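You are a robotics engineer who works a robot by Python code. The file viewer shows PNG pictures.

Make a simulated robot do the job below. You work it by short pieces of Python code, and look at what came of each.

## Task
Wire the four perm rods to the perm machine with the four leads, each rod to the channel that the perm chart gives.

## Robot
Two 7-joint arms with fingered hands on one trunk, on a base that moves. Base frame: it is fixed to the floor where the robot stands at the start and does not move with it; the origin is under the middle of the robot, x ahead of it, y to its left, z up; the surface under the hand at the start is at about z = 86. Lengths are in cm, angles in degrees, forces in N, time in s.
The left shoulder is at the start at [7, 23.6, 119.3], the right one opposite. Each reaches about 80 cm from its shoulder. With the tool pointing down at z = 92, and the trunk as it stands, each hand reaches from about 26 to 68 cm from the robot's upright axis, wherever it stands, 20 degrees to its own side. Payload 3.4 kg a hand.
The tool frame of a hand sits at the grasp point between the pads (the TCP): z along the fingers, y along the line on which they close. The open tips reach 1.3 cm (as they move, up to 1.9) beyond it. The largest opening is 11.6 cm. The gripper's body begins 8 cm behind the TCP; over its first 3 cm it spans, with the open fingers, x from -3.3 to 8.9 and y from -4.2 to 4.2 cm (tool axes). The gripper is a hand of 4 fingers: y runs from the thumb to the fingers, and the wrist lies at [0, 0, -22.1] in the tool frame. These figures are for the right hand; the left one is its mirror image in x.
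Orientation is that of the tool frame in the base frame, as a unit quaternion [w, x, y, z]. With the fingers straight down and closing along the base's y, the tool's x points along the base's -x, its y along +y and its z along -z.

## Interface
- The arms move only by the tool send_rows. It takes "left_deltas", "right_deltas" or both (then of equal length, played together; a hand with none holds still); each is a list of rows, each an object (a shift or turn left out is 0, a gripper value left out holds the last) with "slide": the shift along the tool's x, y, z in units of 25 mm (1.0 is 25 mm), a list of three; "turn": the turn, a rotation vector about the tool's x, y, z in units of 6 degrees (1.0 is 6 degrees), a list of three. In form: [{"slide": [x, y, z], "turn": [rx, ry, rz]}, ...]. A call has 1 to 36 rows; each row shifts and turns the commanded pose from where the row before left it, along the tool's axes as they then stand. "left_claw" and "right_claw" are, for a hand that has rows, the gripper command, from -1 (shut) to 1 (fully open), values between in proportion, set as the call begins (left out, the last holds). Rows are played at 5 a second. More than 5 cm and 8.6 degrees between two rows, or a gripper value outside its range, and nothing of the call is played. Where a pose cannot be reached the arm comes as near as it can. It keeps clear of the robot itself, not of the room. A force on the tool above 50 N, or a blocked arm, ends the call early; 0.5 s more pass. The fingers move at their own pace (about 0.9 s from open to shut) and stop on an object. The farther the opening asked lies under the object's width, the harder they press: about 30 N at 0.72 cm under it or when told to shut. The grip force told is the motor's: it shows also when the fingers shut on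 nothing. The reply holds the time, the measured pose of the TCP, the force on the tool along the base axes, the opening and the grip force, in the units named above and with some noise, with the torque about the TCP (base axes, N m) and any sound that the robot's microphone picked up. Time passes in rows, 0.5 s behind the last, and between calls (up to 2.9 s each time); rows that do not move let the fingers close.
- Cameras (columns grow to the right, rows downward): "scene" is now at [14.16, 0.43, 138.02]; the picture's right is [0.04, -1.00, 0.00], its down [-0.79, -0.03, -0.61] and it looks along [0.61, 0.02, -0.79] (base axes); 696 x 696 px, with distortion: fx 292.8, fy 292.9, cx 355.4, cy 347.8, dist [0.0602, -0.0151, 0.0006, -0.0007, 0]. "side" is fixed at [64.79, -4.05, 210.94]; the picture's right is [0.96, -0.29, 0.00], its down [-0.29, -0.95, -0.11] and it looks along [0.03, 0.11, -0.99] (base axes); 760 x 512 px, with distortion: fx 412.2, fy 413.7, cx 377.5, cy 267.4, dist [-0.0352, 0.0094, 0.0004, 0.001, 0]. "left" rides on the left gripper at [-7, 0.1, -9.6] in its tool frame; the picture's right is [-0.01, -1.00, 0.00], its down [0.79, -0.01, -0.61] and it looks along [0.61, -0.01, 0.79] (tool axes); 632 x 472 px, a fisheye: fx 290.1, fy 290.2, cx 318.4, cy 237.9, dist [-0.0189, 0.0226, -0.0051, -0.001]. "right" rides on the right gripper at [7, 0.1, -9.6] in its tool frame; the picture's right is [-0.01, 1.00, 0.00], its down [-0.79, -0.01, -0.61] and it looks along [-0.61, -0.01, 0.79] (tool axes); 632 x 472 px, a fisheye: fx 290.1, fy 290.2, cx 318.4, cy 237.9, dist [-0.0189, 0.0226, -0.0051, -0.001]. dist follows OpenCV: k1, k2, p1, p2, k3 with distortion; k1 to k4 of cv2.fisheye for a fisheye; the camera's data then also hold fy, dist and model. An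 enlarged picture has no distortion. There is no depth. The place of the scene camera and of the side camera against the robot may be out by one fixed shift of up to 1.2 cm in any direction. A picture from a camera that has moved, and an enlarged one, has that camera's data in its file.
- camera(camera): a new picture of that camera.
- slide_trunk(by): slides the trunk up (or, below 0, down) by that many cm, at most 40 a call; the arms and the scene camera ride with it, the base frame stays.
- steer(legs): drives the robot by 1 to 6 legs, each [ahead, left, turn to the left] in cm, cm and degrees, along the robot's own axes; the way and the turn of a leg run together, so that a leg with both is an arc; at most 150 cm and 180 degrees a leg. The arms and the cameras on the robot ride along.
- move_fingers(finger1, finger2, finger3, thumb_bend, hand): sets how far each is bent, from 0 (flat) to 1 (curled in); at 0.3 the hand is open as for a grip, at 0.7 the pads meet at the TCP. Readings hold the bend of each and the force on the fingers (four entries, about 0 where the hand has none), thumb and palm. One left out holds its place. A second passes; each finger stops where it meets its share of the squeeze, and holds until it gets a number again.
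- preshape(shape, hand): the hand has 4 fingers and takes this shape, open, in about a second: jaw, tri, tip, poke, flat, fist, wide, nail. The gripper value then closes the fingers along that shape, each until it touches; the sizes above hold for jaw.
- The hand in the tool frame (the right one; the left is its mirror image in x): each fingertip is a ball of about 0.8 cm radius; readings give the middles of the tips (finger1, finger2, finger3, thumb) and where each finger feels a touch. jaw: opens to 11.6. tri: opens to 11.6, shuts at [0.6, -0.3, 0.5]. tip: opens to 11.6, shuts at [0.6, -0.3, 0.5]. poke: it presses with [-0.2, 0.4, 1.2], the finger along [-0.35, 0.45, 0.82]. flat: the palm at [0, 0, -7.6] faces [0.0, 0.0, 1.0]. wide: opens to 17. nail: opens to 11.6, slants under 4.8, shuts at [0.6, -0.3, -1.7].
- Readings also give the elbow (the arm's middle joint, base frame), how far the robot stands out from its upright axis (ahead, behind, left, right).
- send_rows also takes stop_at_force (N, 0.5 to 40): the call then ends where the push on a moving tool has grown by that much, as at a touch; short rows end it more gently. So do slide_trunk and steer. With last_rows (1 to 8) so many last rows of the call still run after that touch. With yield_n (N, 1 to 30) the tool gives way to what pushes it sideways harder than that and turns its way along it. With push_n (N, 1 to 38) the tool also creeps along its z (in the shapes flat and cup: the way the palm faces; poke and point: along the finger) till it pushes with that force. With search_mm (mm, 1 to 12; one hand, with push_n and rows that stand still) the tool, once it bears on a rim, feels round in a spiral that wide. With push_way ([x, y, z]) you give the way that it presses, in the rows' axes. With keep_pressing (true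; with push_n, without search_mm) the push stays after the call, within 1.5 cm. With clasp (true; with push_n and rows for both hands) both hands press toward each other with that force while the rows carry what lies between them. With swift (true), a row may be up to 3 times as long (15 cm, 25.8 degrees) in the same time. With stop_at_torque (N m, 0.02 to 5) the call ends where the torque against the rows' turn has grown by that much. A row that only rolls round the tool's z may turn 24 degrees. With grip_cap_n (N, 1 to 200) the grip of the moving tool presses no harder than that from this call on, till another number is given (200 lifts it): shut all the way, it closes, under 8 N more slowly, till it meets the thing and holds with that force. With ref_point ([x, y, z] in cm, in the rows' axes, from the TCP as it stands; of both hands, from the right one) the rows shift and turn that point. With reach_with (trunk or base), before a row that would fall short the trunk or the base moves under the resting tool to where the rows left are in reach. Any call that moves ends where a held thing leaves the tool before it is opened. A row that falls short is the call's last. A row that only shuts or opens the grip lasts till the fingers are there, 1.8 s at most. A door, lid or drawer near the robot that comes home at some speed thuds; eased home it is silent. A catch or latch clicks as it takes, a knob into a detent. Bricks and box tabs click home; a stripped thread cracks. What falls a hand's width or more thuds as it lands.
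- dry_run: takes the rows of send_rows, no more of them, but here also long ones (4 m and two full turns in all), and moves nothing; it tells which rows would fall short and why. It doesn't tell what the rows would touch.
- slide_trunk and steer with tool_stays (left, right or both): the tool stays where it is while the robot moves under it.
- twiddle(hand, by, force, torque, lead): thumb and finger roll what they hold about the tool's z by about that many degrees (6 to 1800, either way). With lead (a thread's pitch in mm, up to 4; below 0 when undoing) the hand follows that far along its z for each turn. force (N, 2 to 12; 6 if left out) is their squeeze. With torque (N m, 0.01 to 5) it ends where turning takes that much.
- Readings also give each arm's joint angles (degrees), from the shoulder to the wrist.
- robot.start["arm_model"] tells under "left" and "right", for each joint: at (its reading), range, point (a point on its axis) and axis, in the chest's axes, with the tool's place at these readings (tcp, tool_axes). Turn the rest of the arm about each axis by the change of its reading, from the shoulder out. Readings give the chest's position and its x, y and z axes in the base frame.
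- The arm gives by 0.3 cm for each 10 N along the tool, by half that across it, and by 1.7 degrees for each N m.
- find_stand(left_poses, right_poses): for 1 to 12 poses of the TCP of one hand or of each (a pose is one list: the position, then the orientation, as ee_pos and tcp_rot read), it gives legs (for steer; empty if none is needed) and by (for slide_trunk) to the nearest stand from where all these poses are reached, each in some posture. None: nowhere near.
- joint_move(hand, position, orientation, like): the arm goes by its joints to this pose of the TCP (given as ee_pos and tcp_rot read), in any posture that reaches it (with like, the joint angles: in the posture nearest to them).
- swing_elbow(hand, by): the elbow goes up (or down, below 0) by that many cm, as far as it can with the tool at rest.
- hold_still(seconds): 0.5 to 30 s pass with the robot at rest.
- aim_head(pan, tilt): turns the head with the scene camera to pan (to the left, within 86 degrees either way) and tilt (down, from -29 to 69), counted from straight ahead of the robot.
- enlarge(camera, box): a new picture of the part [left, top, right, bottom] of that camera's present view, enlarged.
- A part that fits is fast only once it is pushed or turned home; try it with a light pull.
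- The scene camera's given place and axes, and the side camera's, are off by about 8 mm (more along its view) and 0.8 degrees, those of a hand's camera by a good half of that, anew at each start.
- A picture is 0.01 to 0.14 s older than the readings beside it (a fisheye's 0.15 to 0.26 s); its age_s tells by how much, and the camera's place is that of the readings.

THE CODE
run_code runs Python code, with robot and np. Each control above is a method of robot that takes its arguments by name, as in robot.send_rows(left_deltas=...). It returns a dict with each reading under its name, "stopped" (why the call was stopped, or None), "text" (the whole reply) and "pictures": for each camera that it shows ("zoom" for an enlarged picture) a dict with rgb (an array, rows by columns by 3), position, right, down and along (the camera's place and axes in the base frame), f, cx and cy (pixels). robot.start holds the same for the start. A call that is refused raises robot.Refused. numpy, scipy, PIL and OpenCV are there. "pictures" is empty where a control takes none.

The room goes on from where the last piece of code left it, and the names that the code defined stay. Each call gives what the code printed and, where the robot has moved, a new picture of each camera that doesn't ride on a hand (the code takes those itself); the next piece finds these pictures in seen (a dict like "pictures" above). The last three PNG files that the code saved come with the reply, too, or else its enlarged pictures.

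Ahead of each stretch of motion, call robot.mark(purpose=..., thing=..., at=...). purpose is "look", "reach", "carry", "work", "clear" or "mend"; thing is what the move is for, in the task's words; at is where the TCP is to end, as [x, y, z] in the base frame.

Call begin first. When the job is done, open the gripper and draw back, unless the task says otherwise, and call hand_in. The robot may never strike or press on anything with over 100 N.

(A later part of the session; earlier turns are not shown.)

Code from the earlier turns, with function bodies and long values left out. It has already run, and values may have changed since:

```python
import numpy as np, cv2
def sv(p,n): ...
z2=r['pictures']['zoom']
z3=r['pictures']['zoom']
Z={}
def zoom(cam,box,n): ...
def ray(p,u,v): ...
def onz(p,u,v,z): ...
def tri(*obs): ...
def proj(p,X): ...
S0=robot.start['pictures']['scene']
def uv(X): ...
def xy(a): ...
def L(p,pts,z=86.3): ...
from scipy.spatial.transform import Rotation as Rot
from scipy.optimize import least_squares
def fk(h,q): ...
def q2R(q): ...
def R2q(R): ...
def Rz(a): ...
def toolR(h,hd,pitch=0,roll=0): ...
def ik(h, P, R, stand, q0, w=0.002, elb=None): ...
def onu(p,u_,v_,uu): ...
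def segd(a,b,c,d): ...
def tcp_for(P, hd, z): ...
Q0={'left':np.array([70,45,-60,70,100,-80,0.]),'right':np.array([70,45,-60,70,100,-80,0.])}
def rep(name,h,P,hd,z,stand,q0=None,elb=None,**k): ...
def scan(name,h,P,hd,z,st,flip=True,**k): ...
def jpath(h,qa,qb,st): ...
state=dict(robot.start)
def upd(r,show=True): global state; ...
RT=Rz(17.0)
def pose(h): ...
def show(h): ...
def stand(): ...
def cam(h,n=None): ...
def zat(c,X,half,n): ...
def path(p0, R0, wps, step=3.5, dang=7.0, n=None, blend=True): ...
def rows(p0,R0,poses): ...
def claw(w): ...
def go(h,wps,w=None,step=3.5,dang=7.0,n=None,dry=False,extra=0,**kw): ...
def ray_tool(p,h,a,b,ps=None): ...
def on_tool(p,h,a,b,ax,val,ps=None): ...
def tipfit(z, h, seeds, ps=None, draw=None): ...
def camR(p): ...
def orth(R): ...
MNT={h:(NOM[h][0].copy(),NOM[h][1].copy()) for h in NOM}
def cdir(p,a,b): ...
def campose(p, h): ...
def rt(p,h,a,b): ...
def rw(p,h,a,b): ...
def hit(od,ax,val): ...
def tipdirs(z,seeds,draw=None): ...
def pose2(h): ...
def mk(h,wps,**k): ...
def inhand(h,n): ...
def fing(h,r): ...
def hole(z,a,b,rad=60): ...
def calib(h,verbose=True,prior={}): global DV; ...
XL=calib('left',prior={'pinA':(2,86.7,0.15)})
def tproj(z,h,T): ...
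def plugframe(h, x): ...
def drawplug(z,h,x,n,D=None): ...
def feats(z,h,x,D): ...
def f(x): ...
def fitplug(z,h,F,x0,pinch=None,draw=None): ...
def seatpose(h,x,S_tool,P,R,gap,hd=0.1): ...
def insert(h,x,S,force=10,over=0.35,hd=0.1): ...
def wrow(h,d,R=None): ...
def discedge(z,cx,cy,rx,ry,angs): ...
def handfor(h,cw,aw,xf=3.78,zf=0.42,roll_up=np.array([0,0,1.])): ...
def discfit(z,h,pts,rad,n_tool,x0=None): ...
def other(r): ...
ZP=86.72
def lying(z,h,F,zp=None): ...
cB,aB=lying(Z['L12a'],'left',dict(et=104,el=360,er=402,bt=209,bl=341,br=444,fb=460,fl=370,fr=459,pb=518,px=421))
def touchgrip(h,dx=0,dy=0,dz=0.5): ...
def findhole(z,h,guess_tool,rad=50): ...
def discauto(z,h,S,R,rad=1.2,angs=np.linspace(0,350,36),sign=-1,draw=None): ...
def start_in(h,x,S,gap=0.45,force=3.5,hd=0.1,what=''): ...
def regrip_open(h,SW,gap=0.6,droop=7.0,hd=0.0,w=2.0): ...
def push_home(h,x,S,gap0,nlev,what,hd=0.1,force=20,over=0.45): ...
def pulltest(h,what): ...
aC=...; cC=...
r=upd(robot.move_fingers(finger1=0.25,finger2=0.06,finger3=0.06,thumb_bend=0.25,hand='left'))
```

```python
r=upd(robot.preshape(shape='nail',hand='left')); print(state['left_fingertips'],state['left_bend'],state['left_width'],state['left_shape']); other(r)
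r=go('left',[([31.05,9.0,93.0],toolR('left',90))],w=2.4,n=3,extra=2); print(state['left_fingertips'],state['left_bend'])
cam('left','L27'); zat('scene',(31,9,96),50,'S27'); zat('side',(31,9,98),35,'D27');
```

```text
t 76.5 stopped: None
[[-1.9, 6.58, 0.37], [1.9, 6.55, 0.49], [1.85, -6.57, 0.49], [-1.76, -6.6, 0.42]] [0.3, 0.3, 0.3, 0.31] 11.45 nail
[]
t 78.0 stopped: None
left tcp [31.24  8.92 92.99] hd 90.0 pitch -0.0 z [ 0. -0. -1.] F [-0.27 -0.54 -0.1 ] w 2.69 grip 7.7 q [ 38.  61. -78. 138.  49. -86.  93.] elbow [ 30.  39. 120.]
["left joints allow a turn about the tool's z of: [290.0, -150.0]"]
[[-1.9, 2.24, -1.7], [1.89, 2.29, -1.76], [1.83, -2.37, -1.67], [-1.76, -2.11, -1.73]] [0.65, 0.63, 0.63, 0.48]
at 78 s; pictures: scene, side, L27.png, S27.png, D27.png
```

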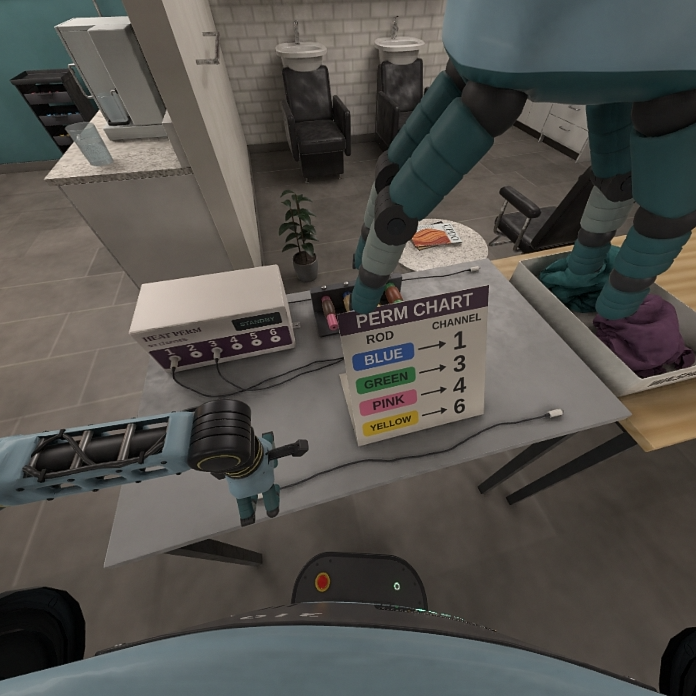

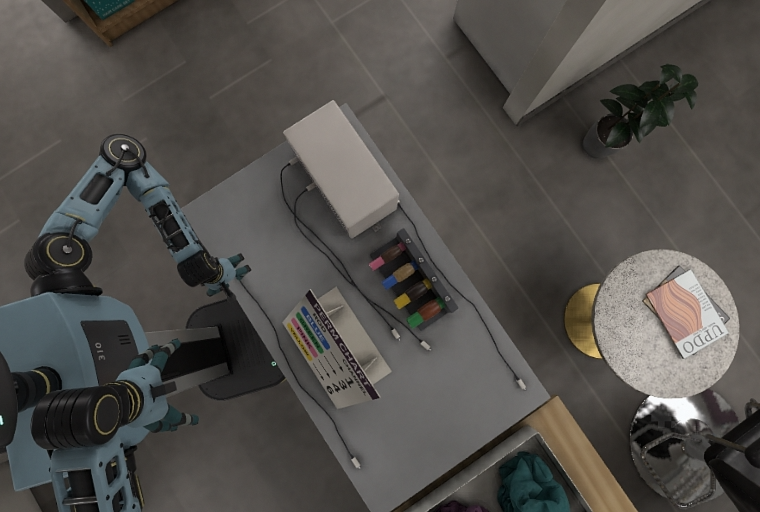

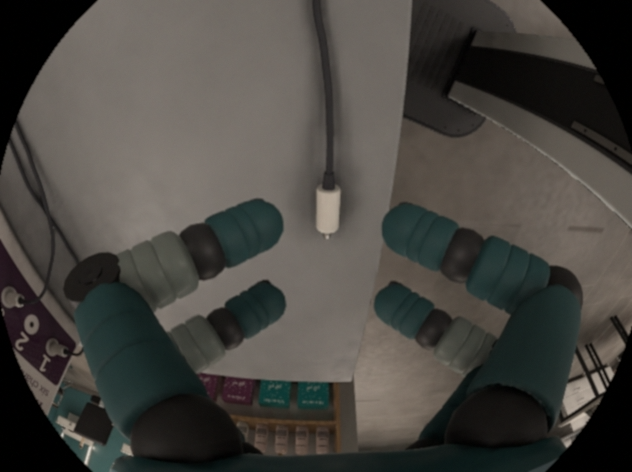

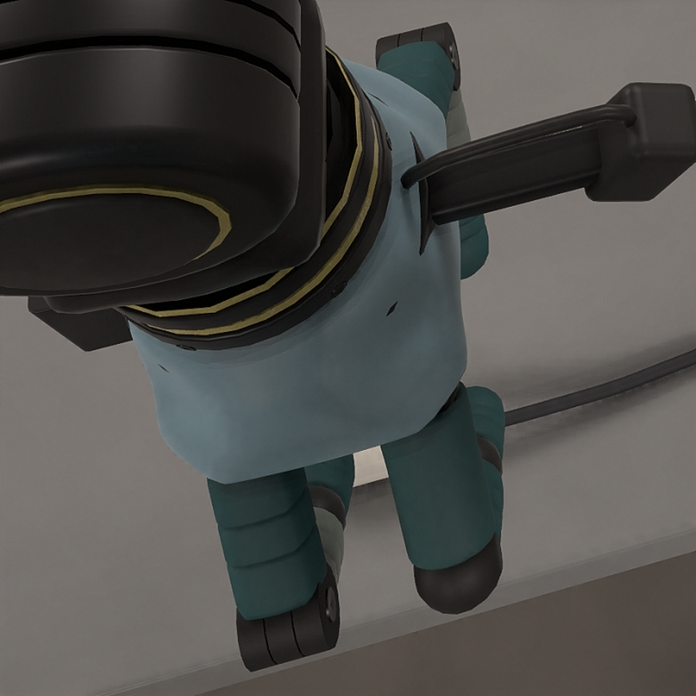

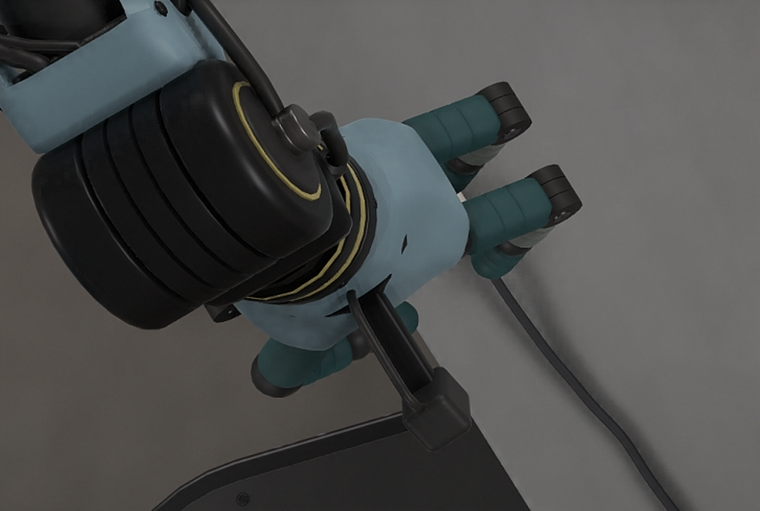

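```python
def fixcam(p,x):
    q=dict(p); Rm=orth(camR(p))@Rot.from_rotvec(x[3:],degrees=True).as_matrix()
    q.update(position=p['position']+x[:3],right=Rm[:,0],down=Rm[:,1],along=Rm[:,2]); return q
pinC=cC+aC*0.96; pinB=cB+aB*0.96
sobs=[(Z['g'],px,XL['c%d'%(i+1)]) for i,px in enumerate([(89,395),(195,375),(300,356),(401,338),(502,320),(600,302)])]+[(Z['g'],(48,540),XL['pinA']),(Z['c'],(208,395),pinC),(Z['S11'],(194,421),pinB),(Z['S23'],(394,212),XL['c2']),(Z['S6'],(662,214),XL['c2'])]
dobs=[(Z['e'],(358,77),XL['pinA']),(Z['Da'],(336,134),pinC),(Z['D11'],(292,128),pinB)]
shared=[((Z['f'],(385,65)),(Z['d'],(94,157))),((Z['f'],(537,303)),(Z['d'],(626,74))),((Z['f'],(322,137)),(Z['d'],(172,647))),((Z['f'],(443,326)),(Z['d'],(593,542))),((z2,(229,67)),(z3,(512,328))),((z2,(352,123)),(z3,(590,216))),((z2,(403,197)),(z3,(656,207))),((Z['f'],(483,446)),(S0,(588,386))),((z2,(208,224)),(z3,(620,327)))]
def f(x):
    e=[x[:3]/1.0,x[3:6]/0.8,x[6:9]/1.0,x[9:]/0.8]
    for obs,xx in [(sobs,x[:6]),(dobs,x[6:])]:
        for p,px,X in obs: o,d=ray(fixcam(p,xx),*px); e.append(np.cross(d,xy(X)-o)/0.1)
    for i,((pd,a),(ps_,b)) in enumerate(shared):
        o1,d1=ray(fixcam(pd,x[6:]),*a); o2,d2=ray(fixcam(ps_,x[:6]),*b); n=np.cross(d1,d2); e.append([(o1-o2)@n/np.linalg.norm(n)/0.15])
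        if i in (2,3,7): e.append([(tri((fixcam(pd,x[6:]),*a),(fixcam(ps_,x[:6]),*b))[0][2]-(86.72 if i==7 else 86.2))/0.25])
    return np.concatenate(e)
s=least_squares(f,np.zeros(12)); XS,XD=s.x[:6],s.x[6:]; print(XS,XD,2*s.cost)
SC=lambda p:fixcam(p,XS); SD=lambda p:fixcam(p,XD)
for (pd,a),(ps_,b) in shared: X,e=tri((SD(pd),*a),(SC(ps_),*b)); print(uv(X),e)
def tritool(obs):
    A=np.zeros((3,3));b=np.zeros(3)
    for p,px,(P,R) in obs:
        o,d=ray(p,*px); o=R.T@(uv(o)-P); d=R.T@uv(d); M=np.eye(3)-np.outer(d,d); A+=M; b+=M@o
    return np.linalg.solve(A,b)
p3=(np.array([58.25,27.68,87.22]),toolR('left',90.2)); p27=pose2('left')
print('block low',tritool([(SC(Z['S3']),(64,322),p3),(SC(Z['S27']),(85,352),p27)]),'top',tritool([(SC(Z['S3']),(28,265),p3),(SC(Z['S27']),(48,334),p27)]))
print('machine top',onu(SC(z3),485,251,65.7),onu(SC(z3),25,322,65.7), uv(tri((SC(z3),456,146),(SD(Z['a']),450,277))[0]))
p=Z['L27']
for n,(a,b) in dict(tip=(260,222),dip=(203,250),pip=(98,280),out=(68,285),outR=(583,290),dipR=(463,255),pipR=(553,290),under=(150,236)).items(): print(n,hit(rt(p,'left',a,b),0,-1.88))
```

```text
[-0.13 -0.06  0.08 -0.1  -0.66  0.04] [-0.22  0.04 -0.92 -0.14 -0.13 -0.26] 9.10764156305147
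[ 50.29  -9.35 112.41] [0.03, 0.03]
[ 50.24 -39.2  112.35] [0.04, 0.04]
[35.19 -9.37 86.42] [0.01, 0.01]
[ 35.38 -39.29  86.27] [0.04, 0.04]
[74.52 -0.79 86.26] [0.02, 0.02]
[ 78.69 -10.54  94.82] [0.04, 0.04]
[ 78.75 -17.07  94.67] [0.04, 0.04]
[ 31.62 -54.83  86.54] [0.03, 0.03]
[ 66.19 -10.66  91.29] [0.04, 0.04]
block low [  4.51  -1.3  -10.55] top [  4.01  -1.62 -13.36]
machine top [ 65.7   -0.65 101.82] [ 65.7   32.15 101.97] [ 82.71   0.66 101.52]
tip [-1.88  2.29 -1.44]
dip [-1.88  3.73 -2.82]
pip [-1.88  6.78 -4.3 ]
out [-1.88  7.92 -4.65]
outR [-1.88 -7.81 -4.67]
dipR [-1.88 -3.7  -2.91]
pipR [-1.88 -6.36 -4.51]
under [-1.88  5.88 -2.21]
at 78 s; pictures: none, as the robot has not moved
```

```python
p10=Z['L10a']['ps']
for zt in (-10.6,-11.5,-13.4):
    o,d=ray(SD(Z['D10']),388,65); P,R=p10; o=R.T@(uv(o)-P); d=R.T@uv(d); print(zt,hit((o,d),2,zt))
    o,d=ray(SD(Z['D10']),345,107); o=R.T@(uv(o)-P); d=R.T@uv(d); print('   ',hit((o,d),2,zt))
print(tritool([(SC(Z['S3']),(64,322),p3),(SC(Z['S27']),(85,352),p27)]))
Pr,Rr=pose('right'); zat('side',Pr+Rr@np.array([-3,0,-11]),22,'Dr'); P,R=p27; zat('scene',P+R@np.array([4,0,-12]),30,'Sl'); cam('right','Rr');
```

```text
-10.6 [  4.64   1.01 -10.6 ]
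    [  3.25   1.34 -10.6 ]
-11.5 [  4.6    1.43 -11.5 ]
    [  3.22   1.76 -11.5 ]
-13.4 [  4.51   2.33 -13.4 ]
    [  3.16   2.65 -13.4 ]
[  4.51  -1.3  -10.55]
at 78 s; pictures: Dr.png, Sl.png, Rr.png
```

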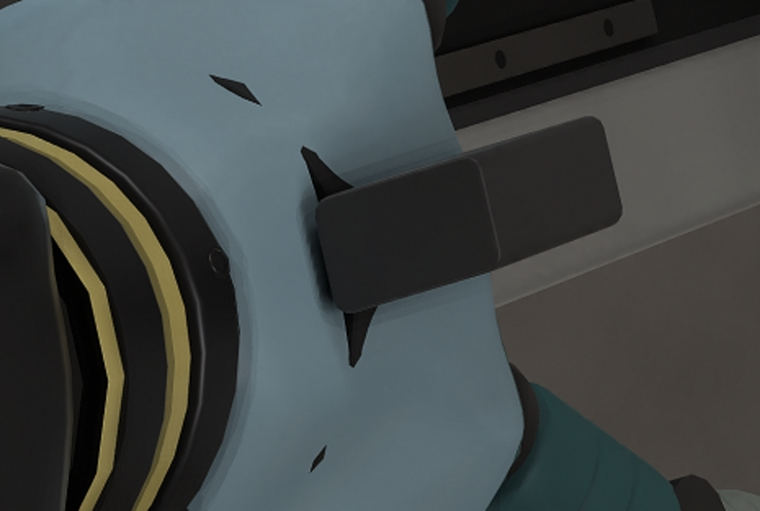

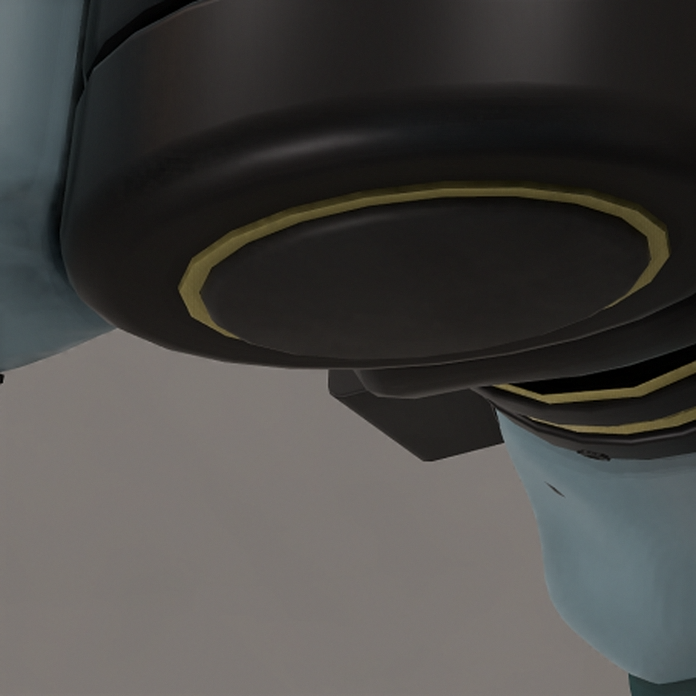

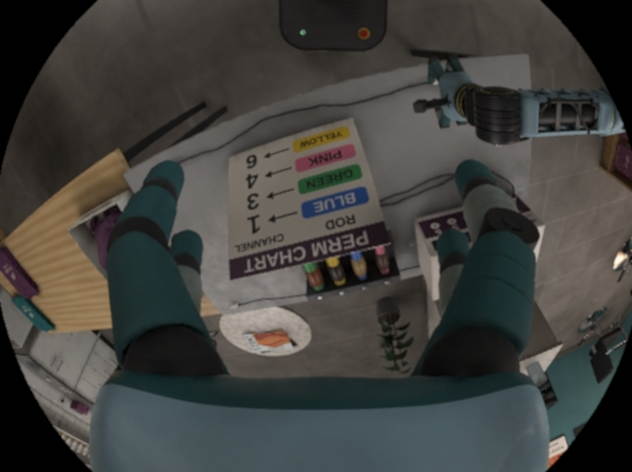

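```python
def inhand(h,n,zc=0.5,half=60):
    P,R=pose2(h); s=1 if h=='left' else -1
    p=cam(h); c=MNT[h][1].T@(np.array([2.4*s,0,zc])-MNT[h][0])
    K=np.array([[p['f'],0,p['cx']],[0,p['fy'],p['cy']],[0,0,1.]])
    a,b=cv2.fisheye.projectPoints(c.reshape(1,1,3),np.zeros(3),np.zeros(3),K,np.array(p['dist'],float))[0][0,0]
    z=zoom(h,[int(a-half),int(b-half),int(a+half),int(b+half)],n); z['ps']=(P,R); return z
def nailpose(h,cw,aw,xf=4.05,pitch=0.0,z=None):
    hd=np.degrees(np.arctan2(aw[1],aw[0])); R=toolR(h,hd,pitch=pitch); s=1 if h=='left' else -1
    P=cw-R@np.array([s*xf,0,-1.4])
    if z is not None: P[2]=z
    return P,R
G,RG=nailpose('left',cC,aC,xf=4.1,pitch=2.0,z=85.95); print(G,RG[:,2])
robot.mark(purpose='reach',thing='third lead, machine end',at=xy([G[0],G[1],85.5]).tolist())
r=go('left',[(G+[0,0,2.5],RG),(G,RG)],step=1.8); fing('left',r)
cam('left','L28'); inhand('left','L28a',-1.3,70);
```

```text
[31.08  8.71 85.95] [-0.    0.03 -1.  ]
t 79.7 stopped: None
left tcp [31.04  8.63 85.81] hd 90.0 pitch 1.9 z [-0.01  0.03 -1.  ] F [-0.28 -0.23  0.  ] w 2.43 grip 0.1 q [ 33.  54. -82. 125.  41. -80.  91.] elbow [ 30.  37. 116.]
["left joints allow a turn about the tool's z of: [290.0, -150.0]"]
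[[-1.96, 1.98, -1.7], [1.91, 1.98, -1.67], [1.93, -2.02, -1.74], [-1.81, -1.98, -1.71]] [0.0, 0.0, 0.0, 0.0, 0.0, 0.0] []
at 80 s; pictures: scene, side, L28.png, L28a.png
```

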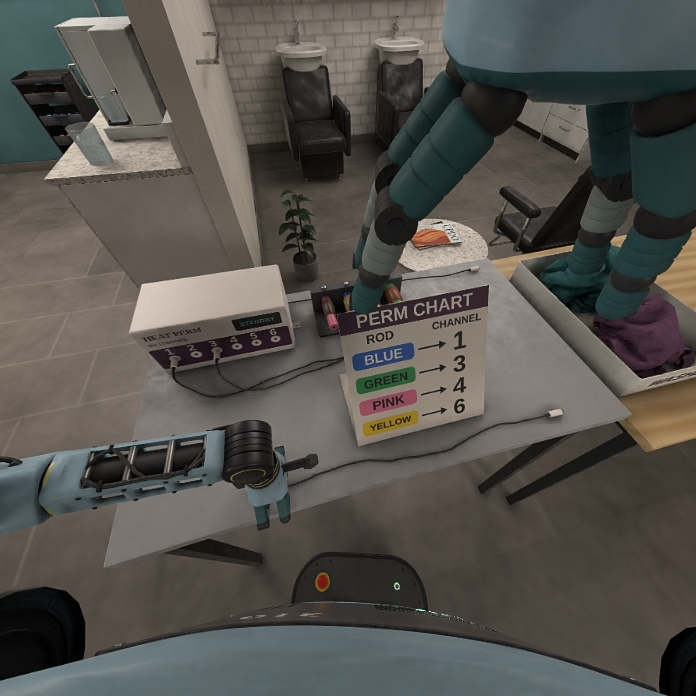

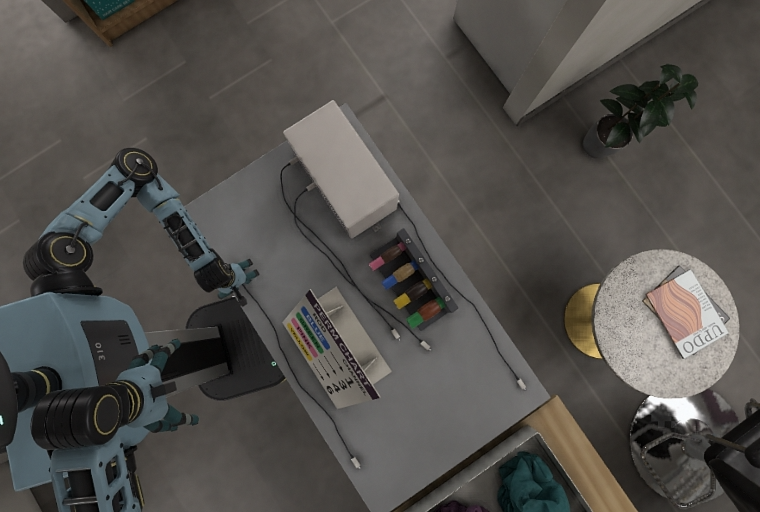

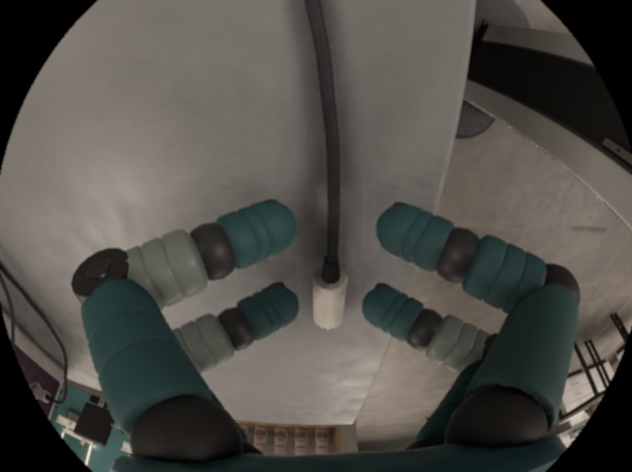

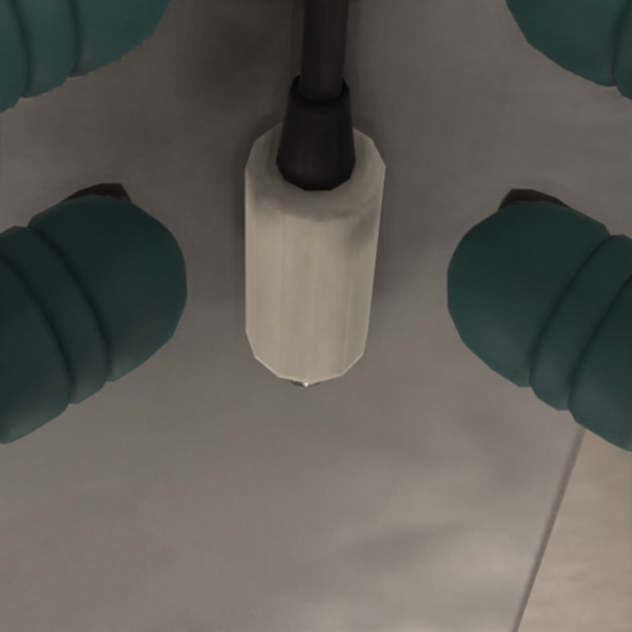

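```python
x28=fitplug(Z['L28a'],'left',dict(eb=102,el=288,er=350,kb=191,kl=276,kr=356,bl=245,br=386,fb=381,fl=246,fr=368,pb=387,px=305),[4.1,0,-.8,0,0])
r=upd(robot.send_rows(left_deltas=[{},{},{},{}],push_n=3)); show('left'); fing('left',r); other(r)
r=upd(robot.send_rows(left_deltas=[{}],left_claw=-1,grip_cap_n=5,push_n=3)); show('left'); fing('left',r); other(r)
cam('left','L29'); inhand('left','L29a',-1.3,70);
```

```text
plug [ 4.02 -0.03 -0.54 -0.2  -1.28] sd [0.07 0.01 0.05 0.15 0.4 ] rms 1.34 pin tip [ 4.98 -0.03 -0.52]
t 80.9 stopped: None
left tcp [30.97  8.56 85.61] hd 90.0 pitch 1.9 z [-0.01  0.03 -1.  ] F [ 0.19 -0.06  0.9 ] w 2.43 grip 0.0 q [ 33.  54. -82. 125.  41. -80.  91.] elbow [ 29.  37. 116.]
[[-1.96, 1.98, -1.7], [1.91, 1.98, -1.67], [1.93, -2.02, -1.74], [-1.81, -1.98, -1.71]] [0.0, 0.0, 0.0, 0.1, 0.1, 0.1] []
[]
t 82.4 stopped: None
left tcp [31.    8.53 85.61] hd 89.9 pitch 1.9 z [-0.01  0.03 -1.  ] F [0.22 0.04 3.1 ] w 0.02 grip 4.3 q [ 33.  54. -82. 124.  41. -80.  91.] elbow [ 29.  37. 116.]
[[-1.91, 0.62, -1.75], [1.95, 1.13, -1.66], [1.87, -1.17, -1.72], [-1.83, -0.62, -1.73]] [0.0, 6.0, 6.4, 0.0, 0.0, 0.1] ['left_touch: [-, [1.82, 0.59, -1.38], [1.99, -0.66, -1.46], -]']
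[]
at 82 s; pictures: scene, side, L29.png, L29a.png
```

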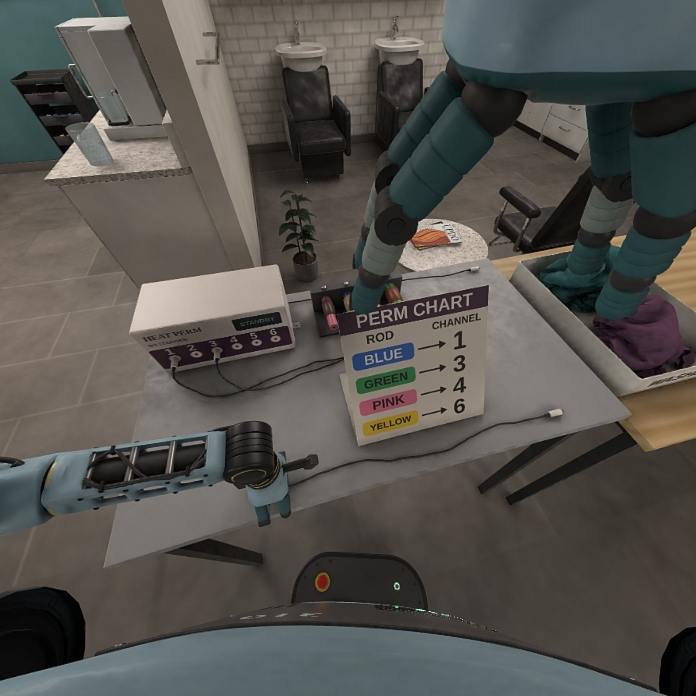

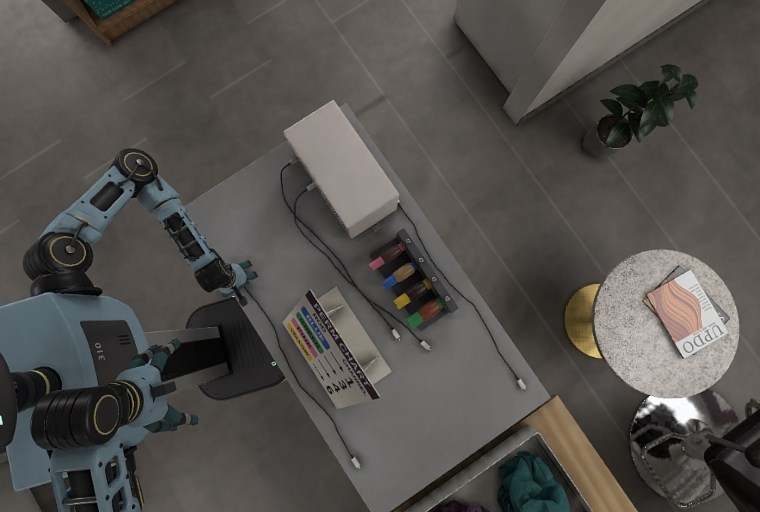

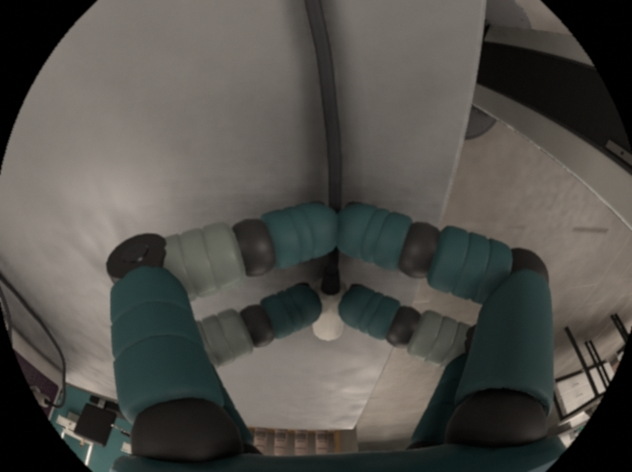

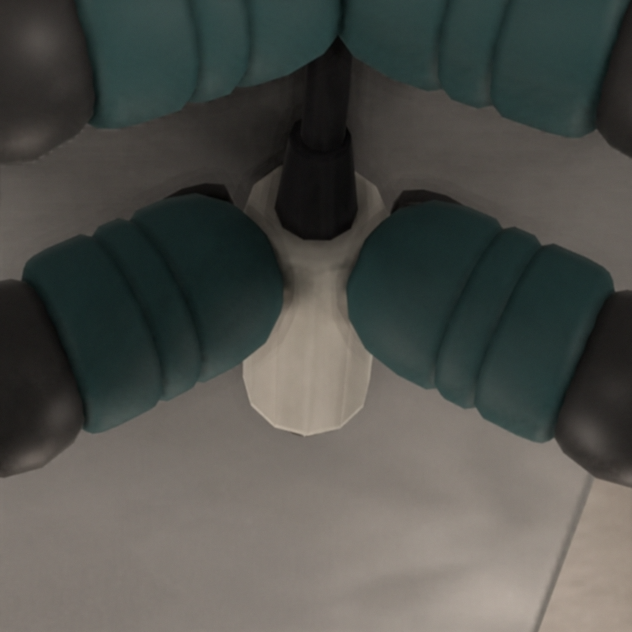

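```python
robot.mark(purpose='mend',thing='third lead, grip lower',at=xy([31.0,8.6,85.3]).tolist())
r=upd(robot.send_rows(left_deltas=[{},{},{'slide':[0,0,0.08]},{'slide':[0,0,0.06]},{'slide':[0,0,0.06]},{'slide':[0,0,0.06]}],left_claw=claw(2.2),grip_cap_n=200,stop_at_force=5)); show('left'); fing('left',r); other(r)
inhand('left','L30a',-1.3,70);
```

```text
t 85.0 stopped: stopped in row 6 (left hand): the force on the tool changed by as much as was asked; the commanded pose now lies on the row's line, as far along as the tool got
left tcp [31.02  8.51 85.27] hd 89.9 pitch 1.7 z [-0.01  0.03 -1.  ] F [0.22 0.04 3.3 ] w 2.24 grip 0.2 q [ 33.  54. -82. 124.  40. -79.  90.] elbow [ 29.  37. 116.]
[[-1.9, 1.85, -1.79], [1.93, 1.9, -1.65], [1.86, -1.94, -1.63], [-1.78, -1.9, -1.74]] [2.2, 0.1, 0.0, 0.0, 0.8, 0.0] ['left_touch: [[-2.3, 1.71, -0.92], -, -, [-2.15, -1.81, -0.83]]']
["stopped in row 6 (left hand): the force on the tool changed by as much as was asked; the commanded pose now lies on the row's line, as far along as the tool got"]
at 85 s; pictures: scene, side, L30a.png
```

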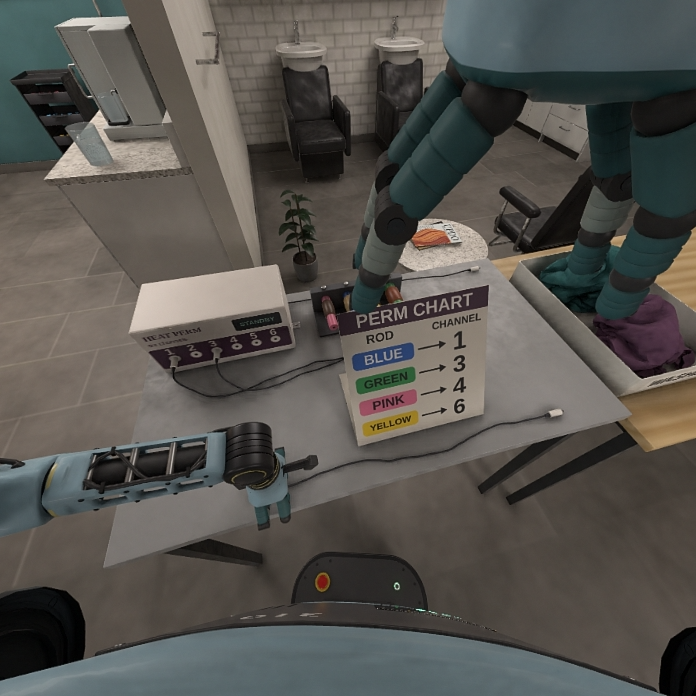

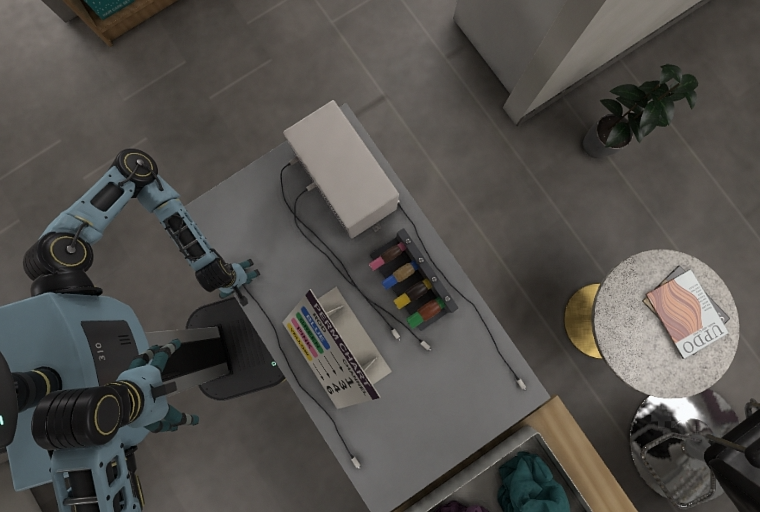

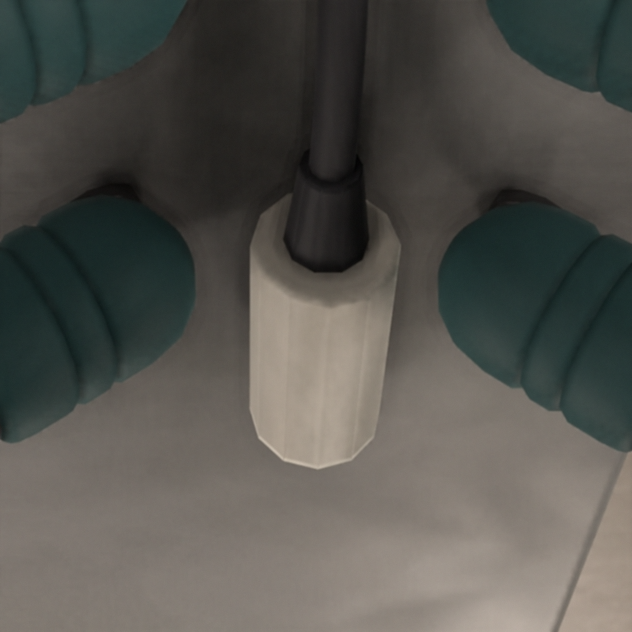

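```python
x30=fitplug(Z['L30a'],'left',dict(eb=183,el=299,er=362,kb=273,kl=284,kr=369,bl=250,br=401,fb=469,fl=250,fr=380),[4.1,0,-1.4,0,0])
P,R=pose2('left'); piv=np.array([-1.9,0,-0.87]); Rn=toolR('left',90,pitch=0.2); Pn=P+R@piv-Rn@piv+[0,0,-0.03]
r=upd(robot.send_rows(left_deltas=rows(P,R,[(Pn,Rn)]))); fing('left',r)
r=upd(robot.send_rows(left_deltas=[{}],left_claw=-1,grip_cap_n=12)); show('left'); fing('left',r); other(r)
inhand('left','L31a',-1.3,70);
```

```text
plug [ 4.08 -0.1  -1.51 -0.09 -0.69] sd [0.07 0.01 0.04 0.17 0.47] rms 1.08 pin tip [ 5.04 -0.1  -1.5 ]
t 85.7 stopped: None
[[-1.93, 1.98, -1.63], [1.93, 1.9, -1.65], [1.86, -1.94, -1.63], [-1.91, -1.95, -1.64]] [1.5, 0.1, 0.0, 0.0, 3.2, 0.1] ['left_touch: [[-1.97, 1.63, -0.79], -, -, [-2.26, -1.7, -0.79]]']
t 86.6 stopped: None
left tcp [31.01  8.5  85.23] hd 90.0 pitch 0.4 z [-0.    0.01 -1.  ] F [-0.46  0.56  1.2 ] w 0.46 grip 0.1 q [ 32.  55. -82. 124.  40. -77.  90.] elbow [ 29.  38. 116.]
[[-1.88, 0.84, -1.78], [1.97, 1.38, -1.7], [1.86, -1.35, -1.75], [-1.81, -0.86, -1.78]] [0.0, 2.0, 2.0, 0.1, 0.3, 0.1] ['left_touch: [-, [1.63, 0.93, -1.33], [1.71, -0.88, -1.18], [-1.37, -0.54, -0.88]]']
[]
at 87 s; pictures: scene, side, L31a.png
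```

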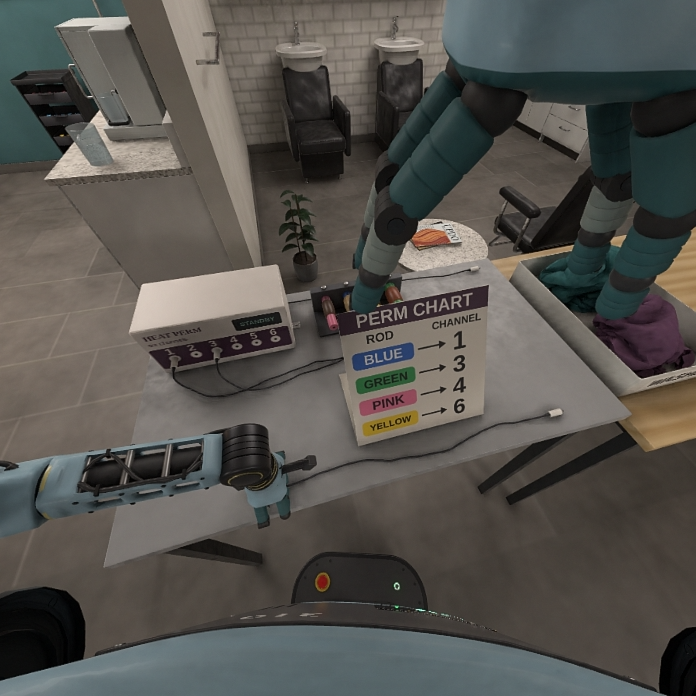

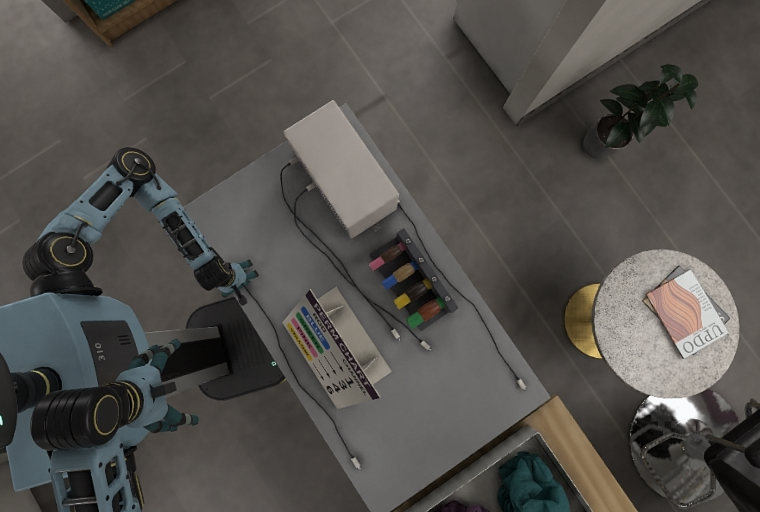

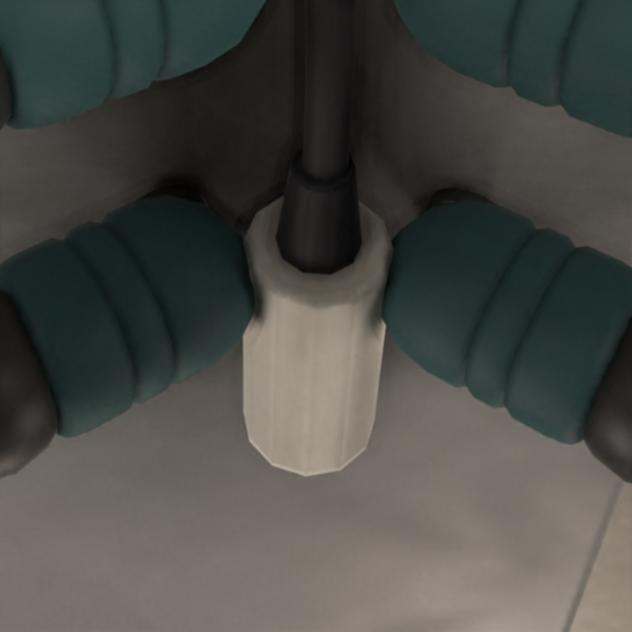

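```python
robot.mark(purpose='carry',thing='third lead, machine end',at=xy([31.0,8.5,87.7]).tolist())
r=upd(robot.send_rows(left_deltas=[{'slide':[0,0,-0.32]}]*3,left_claw=-1)); show('left'); fing('left',r); other(r)
inhand('left','L32a',-1.3,70);
```

```text
t 87.7 stopped: None
left tcp [31.11  8.45 87.57] hd 90.0 pitch 0.3 z [ 0.    0.01 -1.  ] F [-0.2  -0.67  0.7 ] w 0.07 grip 11.7 q [ 34.  56. -80. 129.  42. -80.  91.] elbow [ 29.  38. 117.]
[[-1.91, 0.7, -1.87], [1.86, 1.26, -1.75], [1.88, -1.2, -1.77], [-1.97, -0.63, -1.78]] [0.1, 9.8, 9.2, 0.1, 0.0, 0.0] ['left_touch: [-, [1.71, 0.68, -1.77], [1.92, -0.69, -1.59], -]']
[]
at 88 s; pictures: scene, side, L32a.png
```

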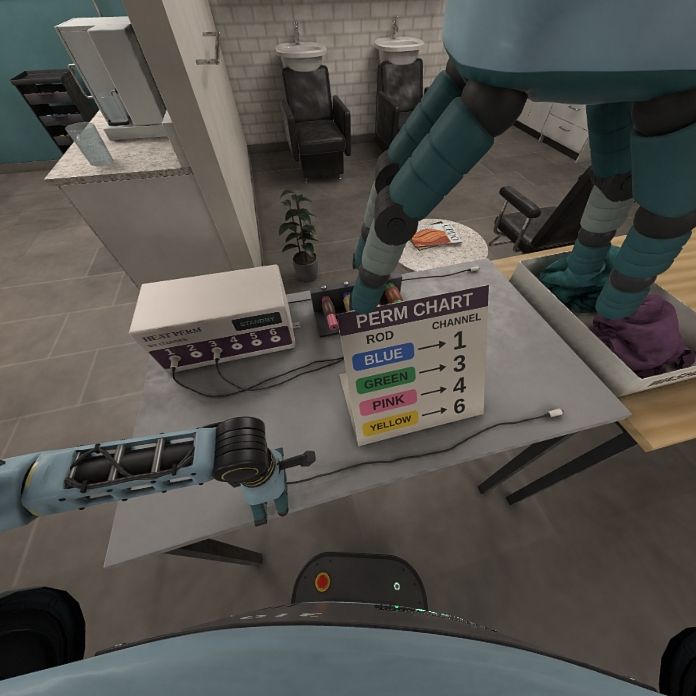

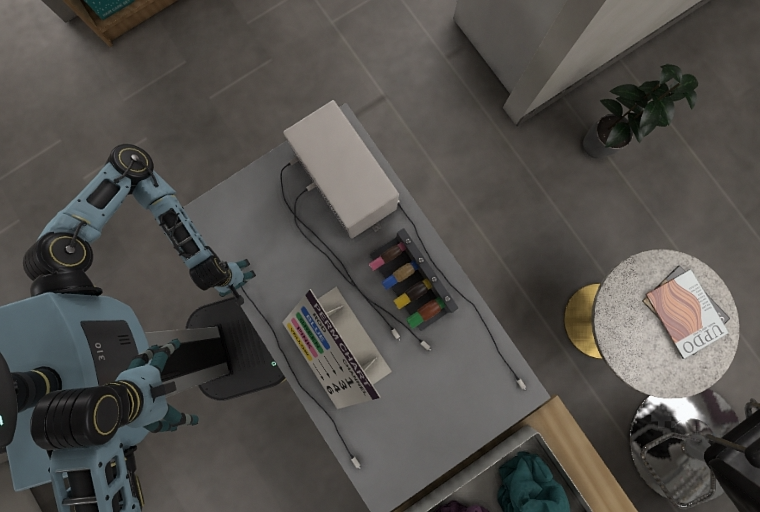

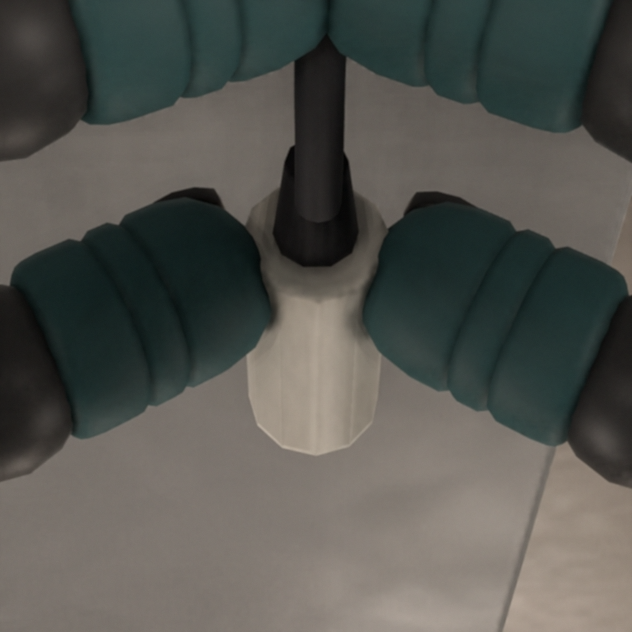

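```python
inhand('left','L33a',-1.3,70)
cr=[uv(onz(SD(Z['Db']),a,b,ZP)) for a,b in [(443,335),(424,299),(356,190)]]; print(cr)
pre=np.array([31.0,-52.3,121.0]); RR=toolR('right',-90)
qR,e,pts=ik('right',pre,RR,stand(),Q0['right']); print(qR,e,pts[3])
robot.mark(purpose='reach',thing='third lead, rod end',at=xy(pre).tolist())
try:
    r=upd(robot.joint_move(hand='right',position=xy(pre).tolist(),orientation=R2q(RT@RR),like=qR.tolist())); other(r)
except robot.Refused as ex: print('refused',ex)
show('right'); show('left'); fing('left',r)
cam('right','R1'); zat('right',(31.6,-55,ZP),35,'R1a');
```

```text
[array([ 31.59, -57.08,  86.72]), array([ 31.65, -56.19,  86.72]), array([ 31.65, -53.33,  86.72])]
[  81.25   71.83  -58.71   94.77   89.09 -113.22    5.1 ] 0.0005475458101171707 [  2.94 -51.93 131.22]
t 91.7 stopped: None
[]
right tcp [ 31.19 -52.46 120.89] hd -89.8 pitch 0.1 z [ 0. -0. -1.] F [-0.82  0.04  0.5 ] w 11.58 grip 0.1 q [  86.   72.  -64.   95.   90. -112.    5.] elbow [  3. -52. 132.]
left tcp [31.17  8.47 87.54] hd 90.0 pitch 0.4 z [-0.    0.01 -1.  ] F [-0.49  0.78  0.1 ] w 0.06 grip 12.1 q [ 34.  57. -80. 129.  43. -81.  91.] elbow [ 30.  38. 117.]
[[-1.91, 0.7, -1.87], [1.86, 1.26, -1.75], [1.88, -1.2, -1.77], [-1.97, -0.63, -1.78]] [0.1, 9.7, 9.3, 0.0, 0.0, 0.0] ['left_touch: [-, [1.78, 0.65, -1.59], [1.93, -0.67, -1.55], -]']
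at 92 s; pictures: scene, side, L33a.png, R1.png, R1a.png
```

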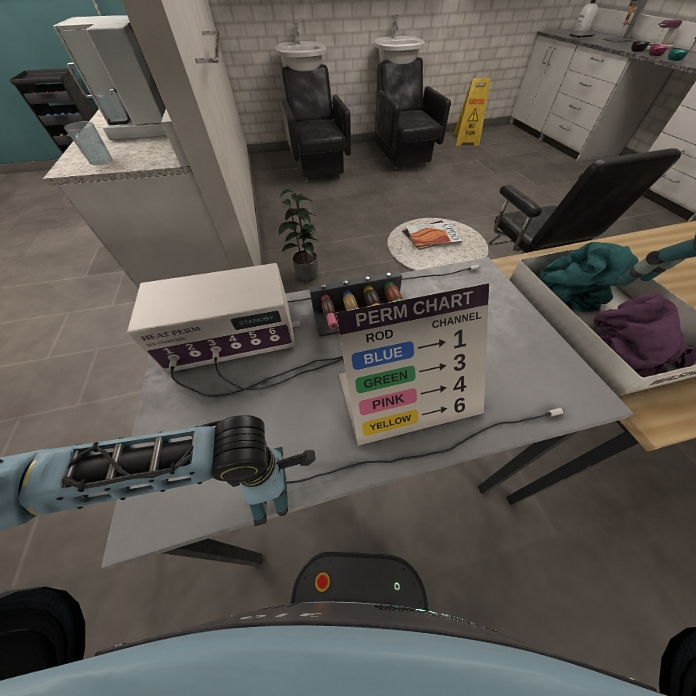

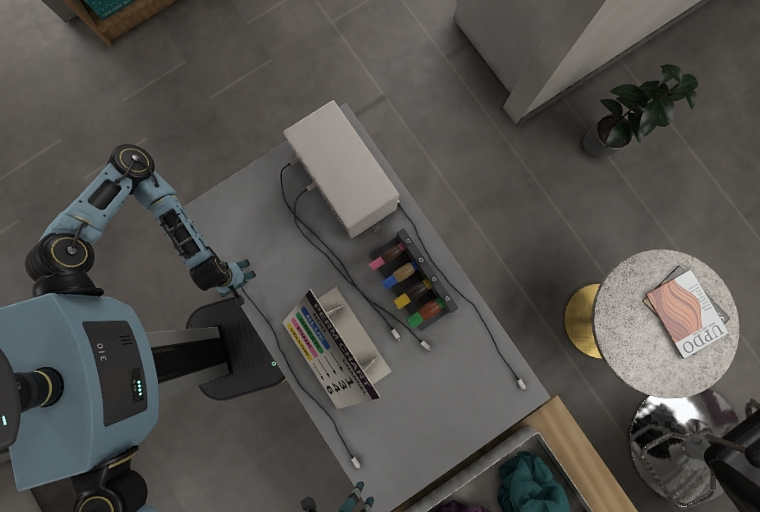

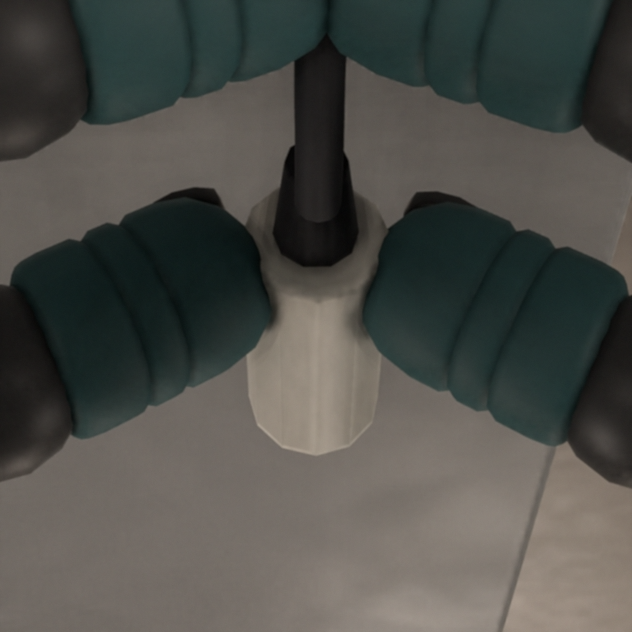

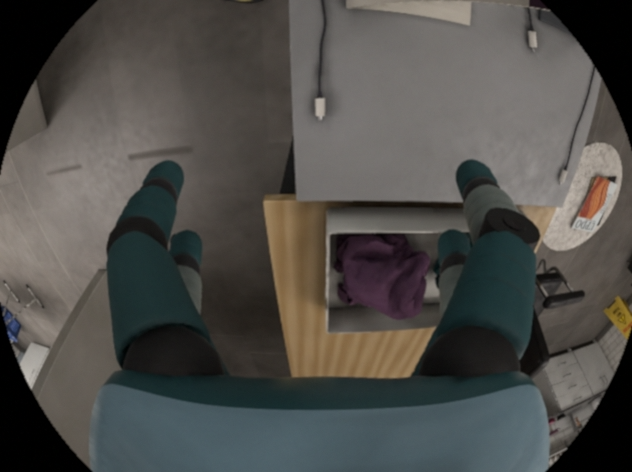

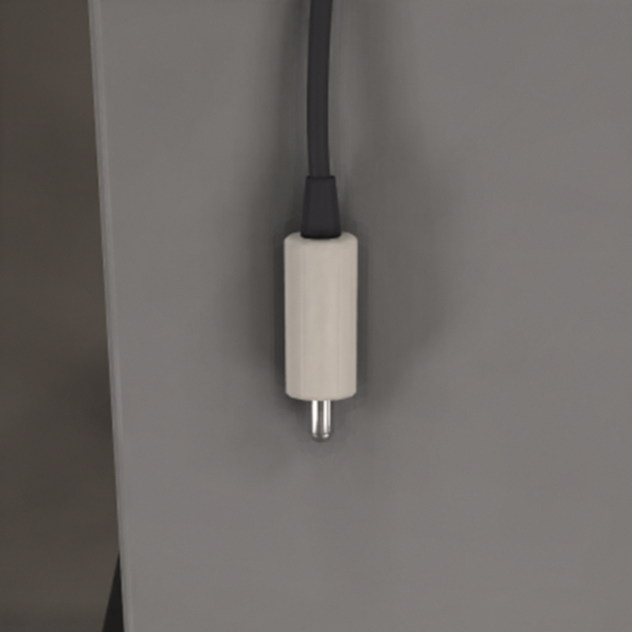

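```python
za=zoom('right',[130,145,250,285],'Ra'); zb=zoom('right',[410,145,530,285],'Rb'); print(state['right_fingertips'])
Z['R1a']['ps']=pose2('right')
r=upd(robot.preshape(shape='nail',hand='right'))
t=np.array([31.6,-52.3,92.0]); robot.mark(purpose='reach',thing='third lead, rod end',at=xy([31.6,-52.3,85.3]).tolist())
r=go('right',[(t,RR)],w=2.4,step=3.8); print(state['right_fingertips'])
cam('right','R2'); zz=zoom('right',[215,170,425,340],'R2a'); zz['ps']=pose2('right')
sv(za,'a.png'); sv(zb,'b.png'); sv(zz,'c.png')
```

```text
[[1.95, 6.6, 0.48], [-1.93, 6.61, 0.46], [-1.89, -6.59, 0.49], [1.96, -6.63, 0.52]]
t 92.8 stopped: None
t 95.6 stopped: None
right tcp [ 31.54 -51.97  92.11] hd -90.0 pitch -0.3 z [ 0.    0.01 -1.  ] F [0.62 0.65 0.  ] w 2.38 grip 0.1 q [ 57.  69. -78.  90.  79. -71.   4.] elbow [  3. -52. 125.]
["right joints allow a turn about the tool's z of: [170.0, -170.0]"]
[[1.88, 1.98, -1.66], [-1.91, 1.97, -1.72], [-1.98, -1.97, -1.67], [1.96, -2.02, -1.71]]
at 96 s; pictures: scene, side, a.png, b.png, c.png
```

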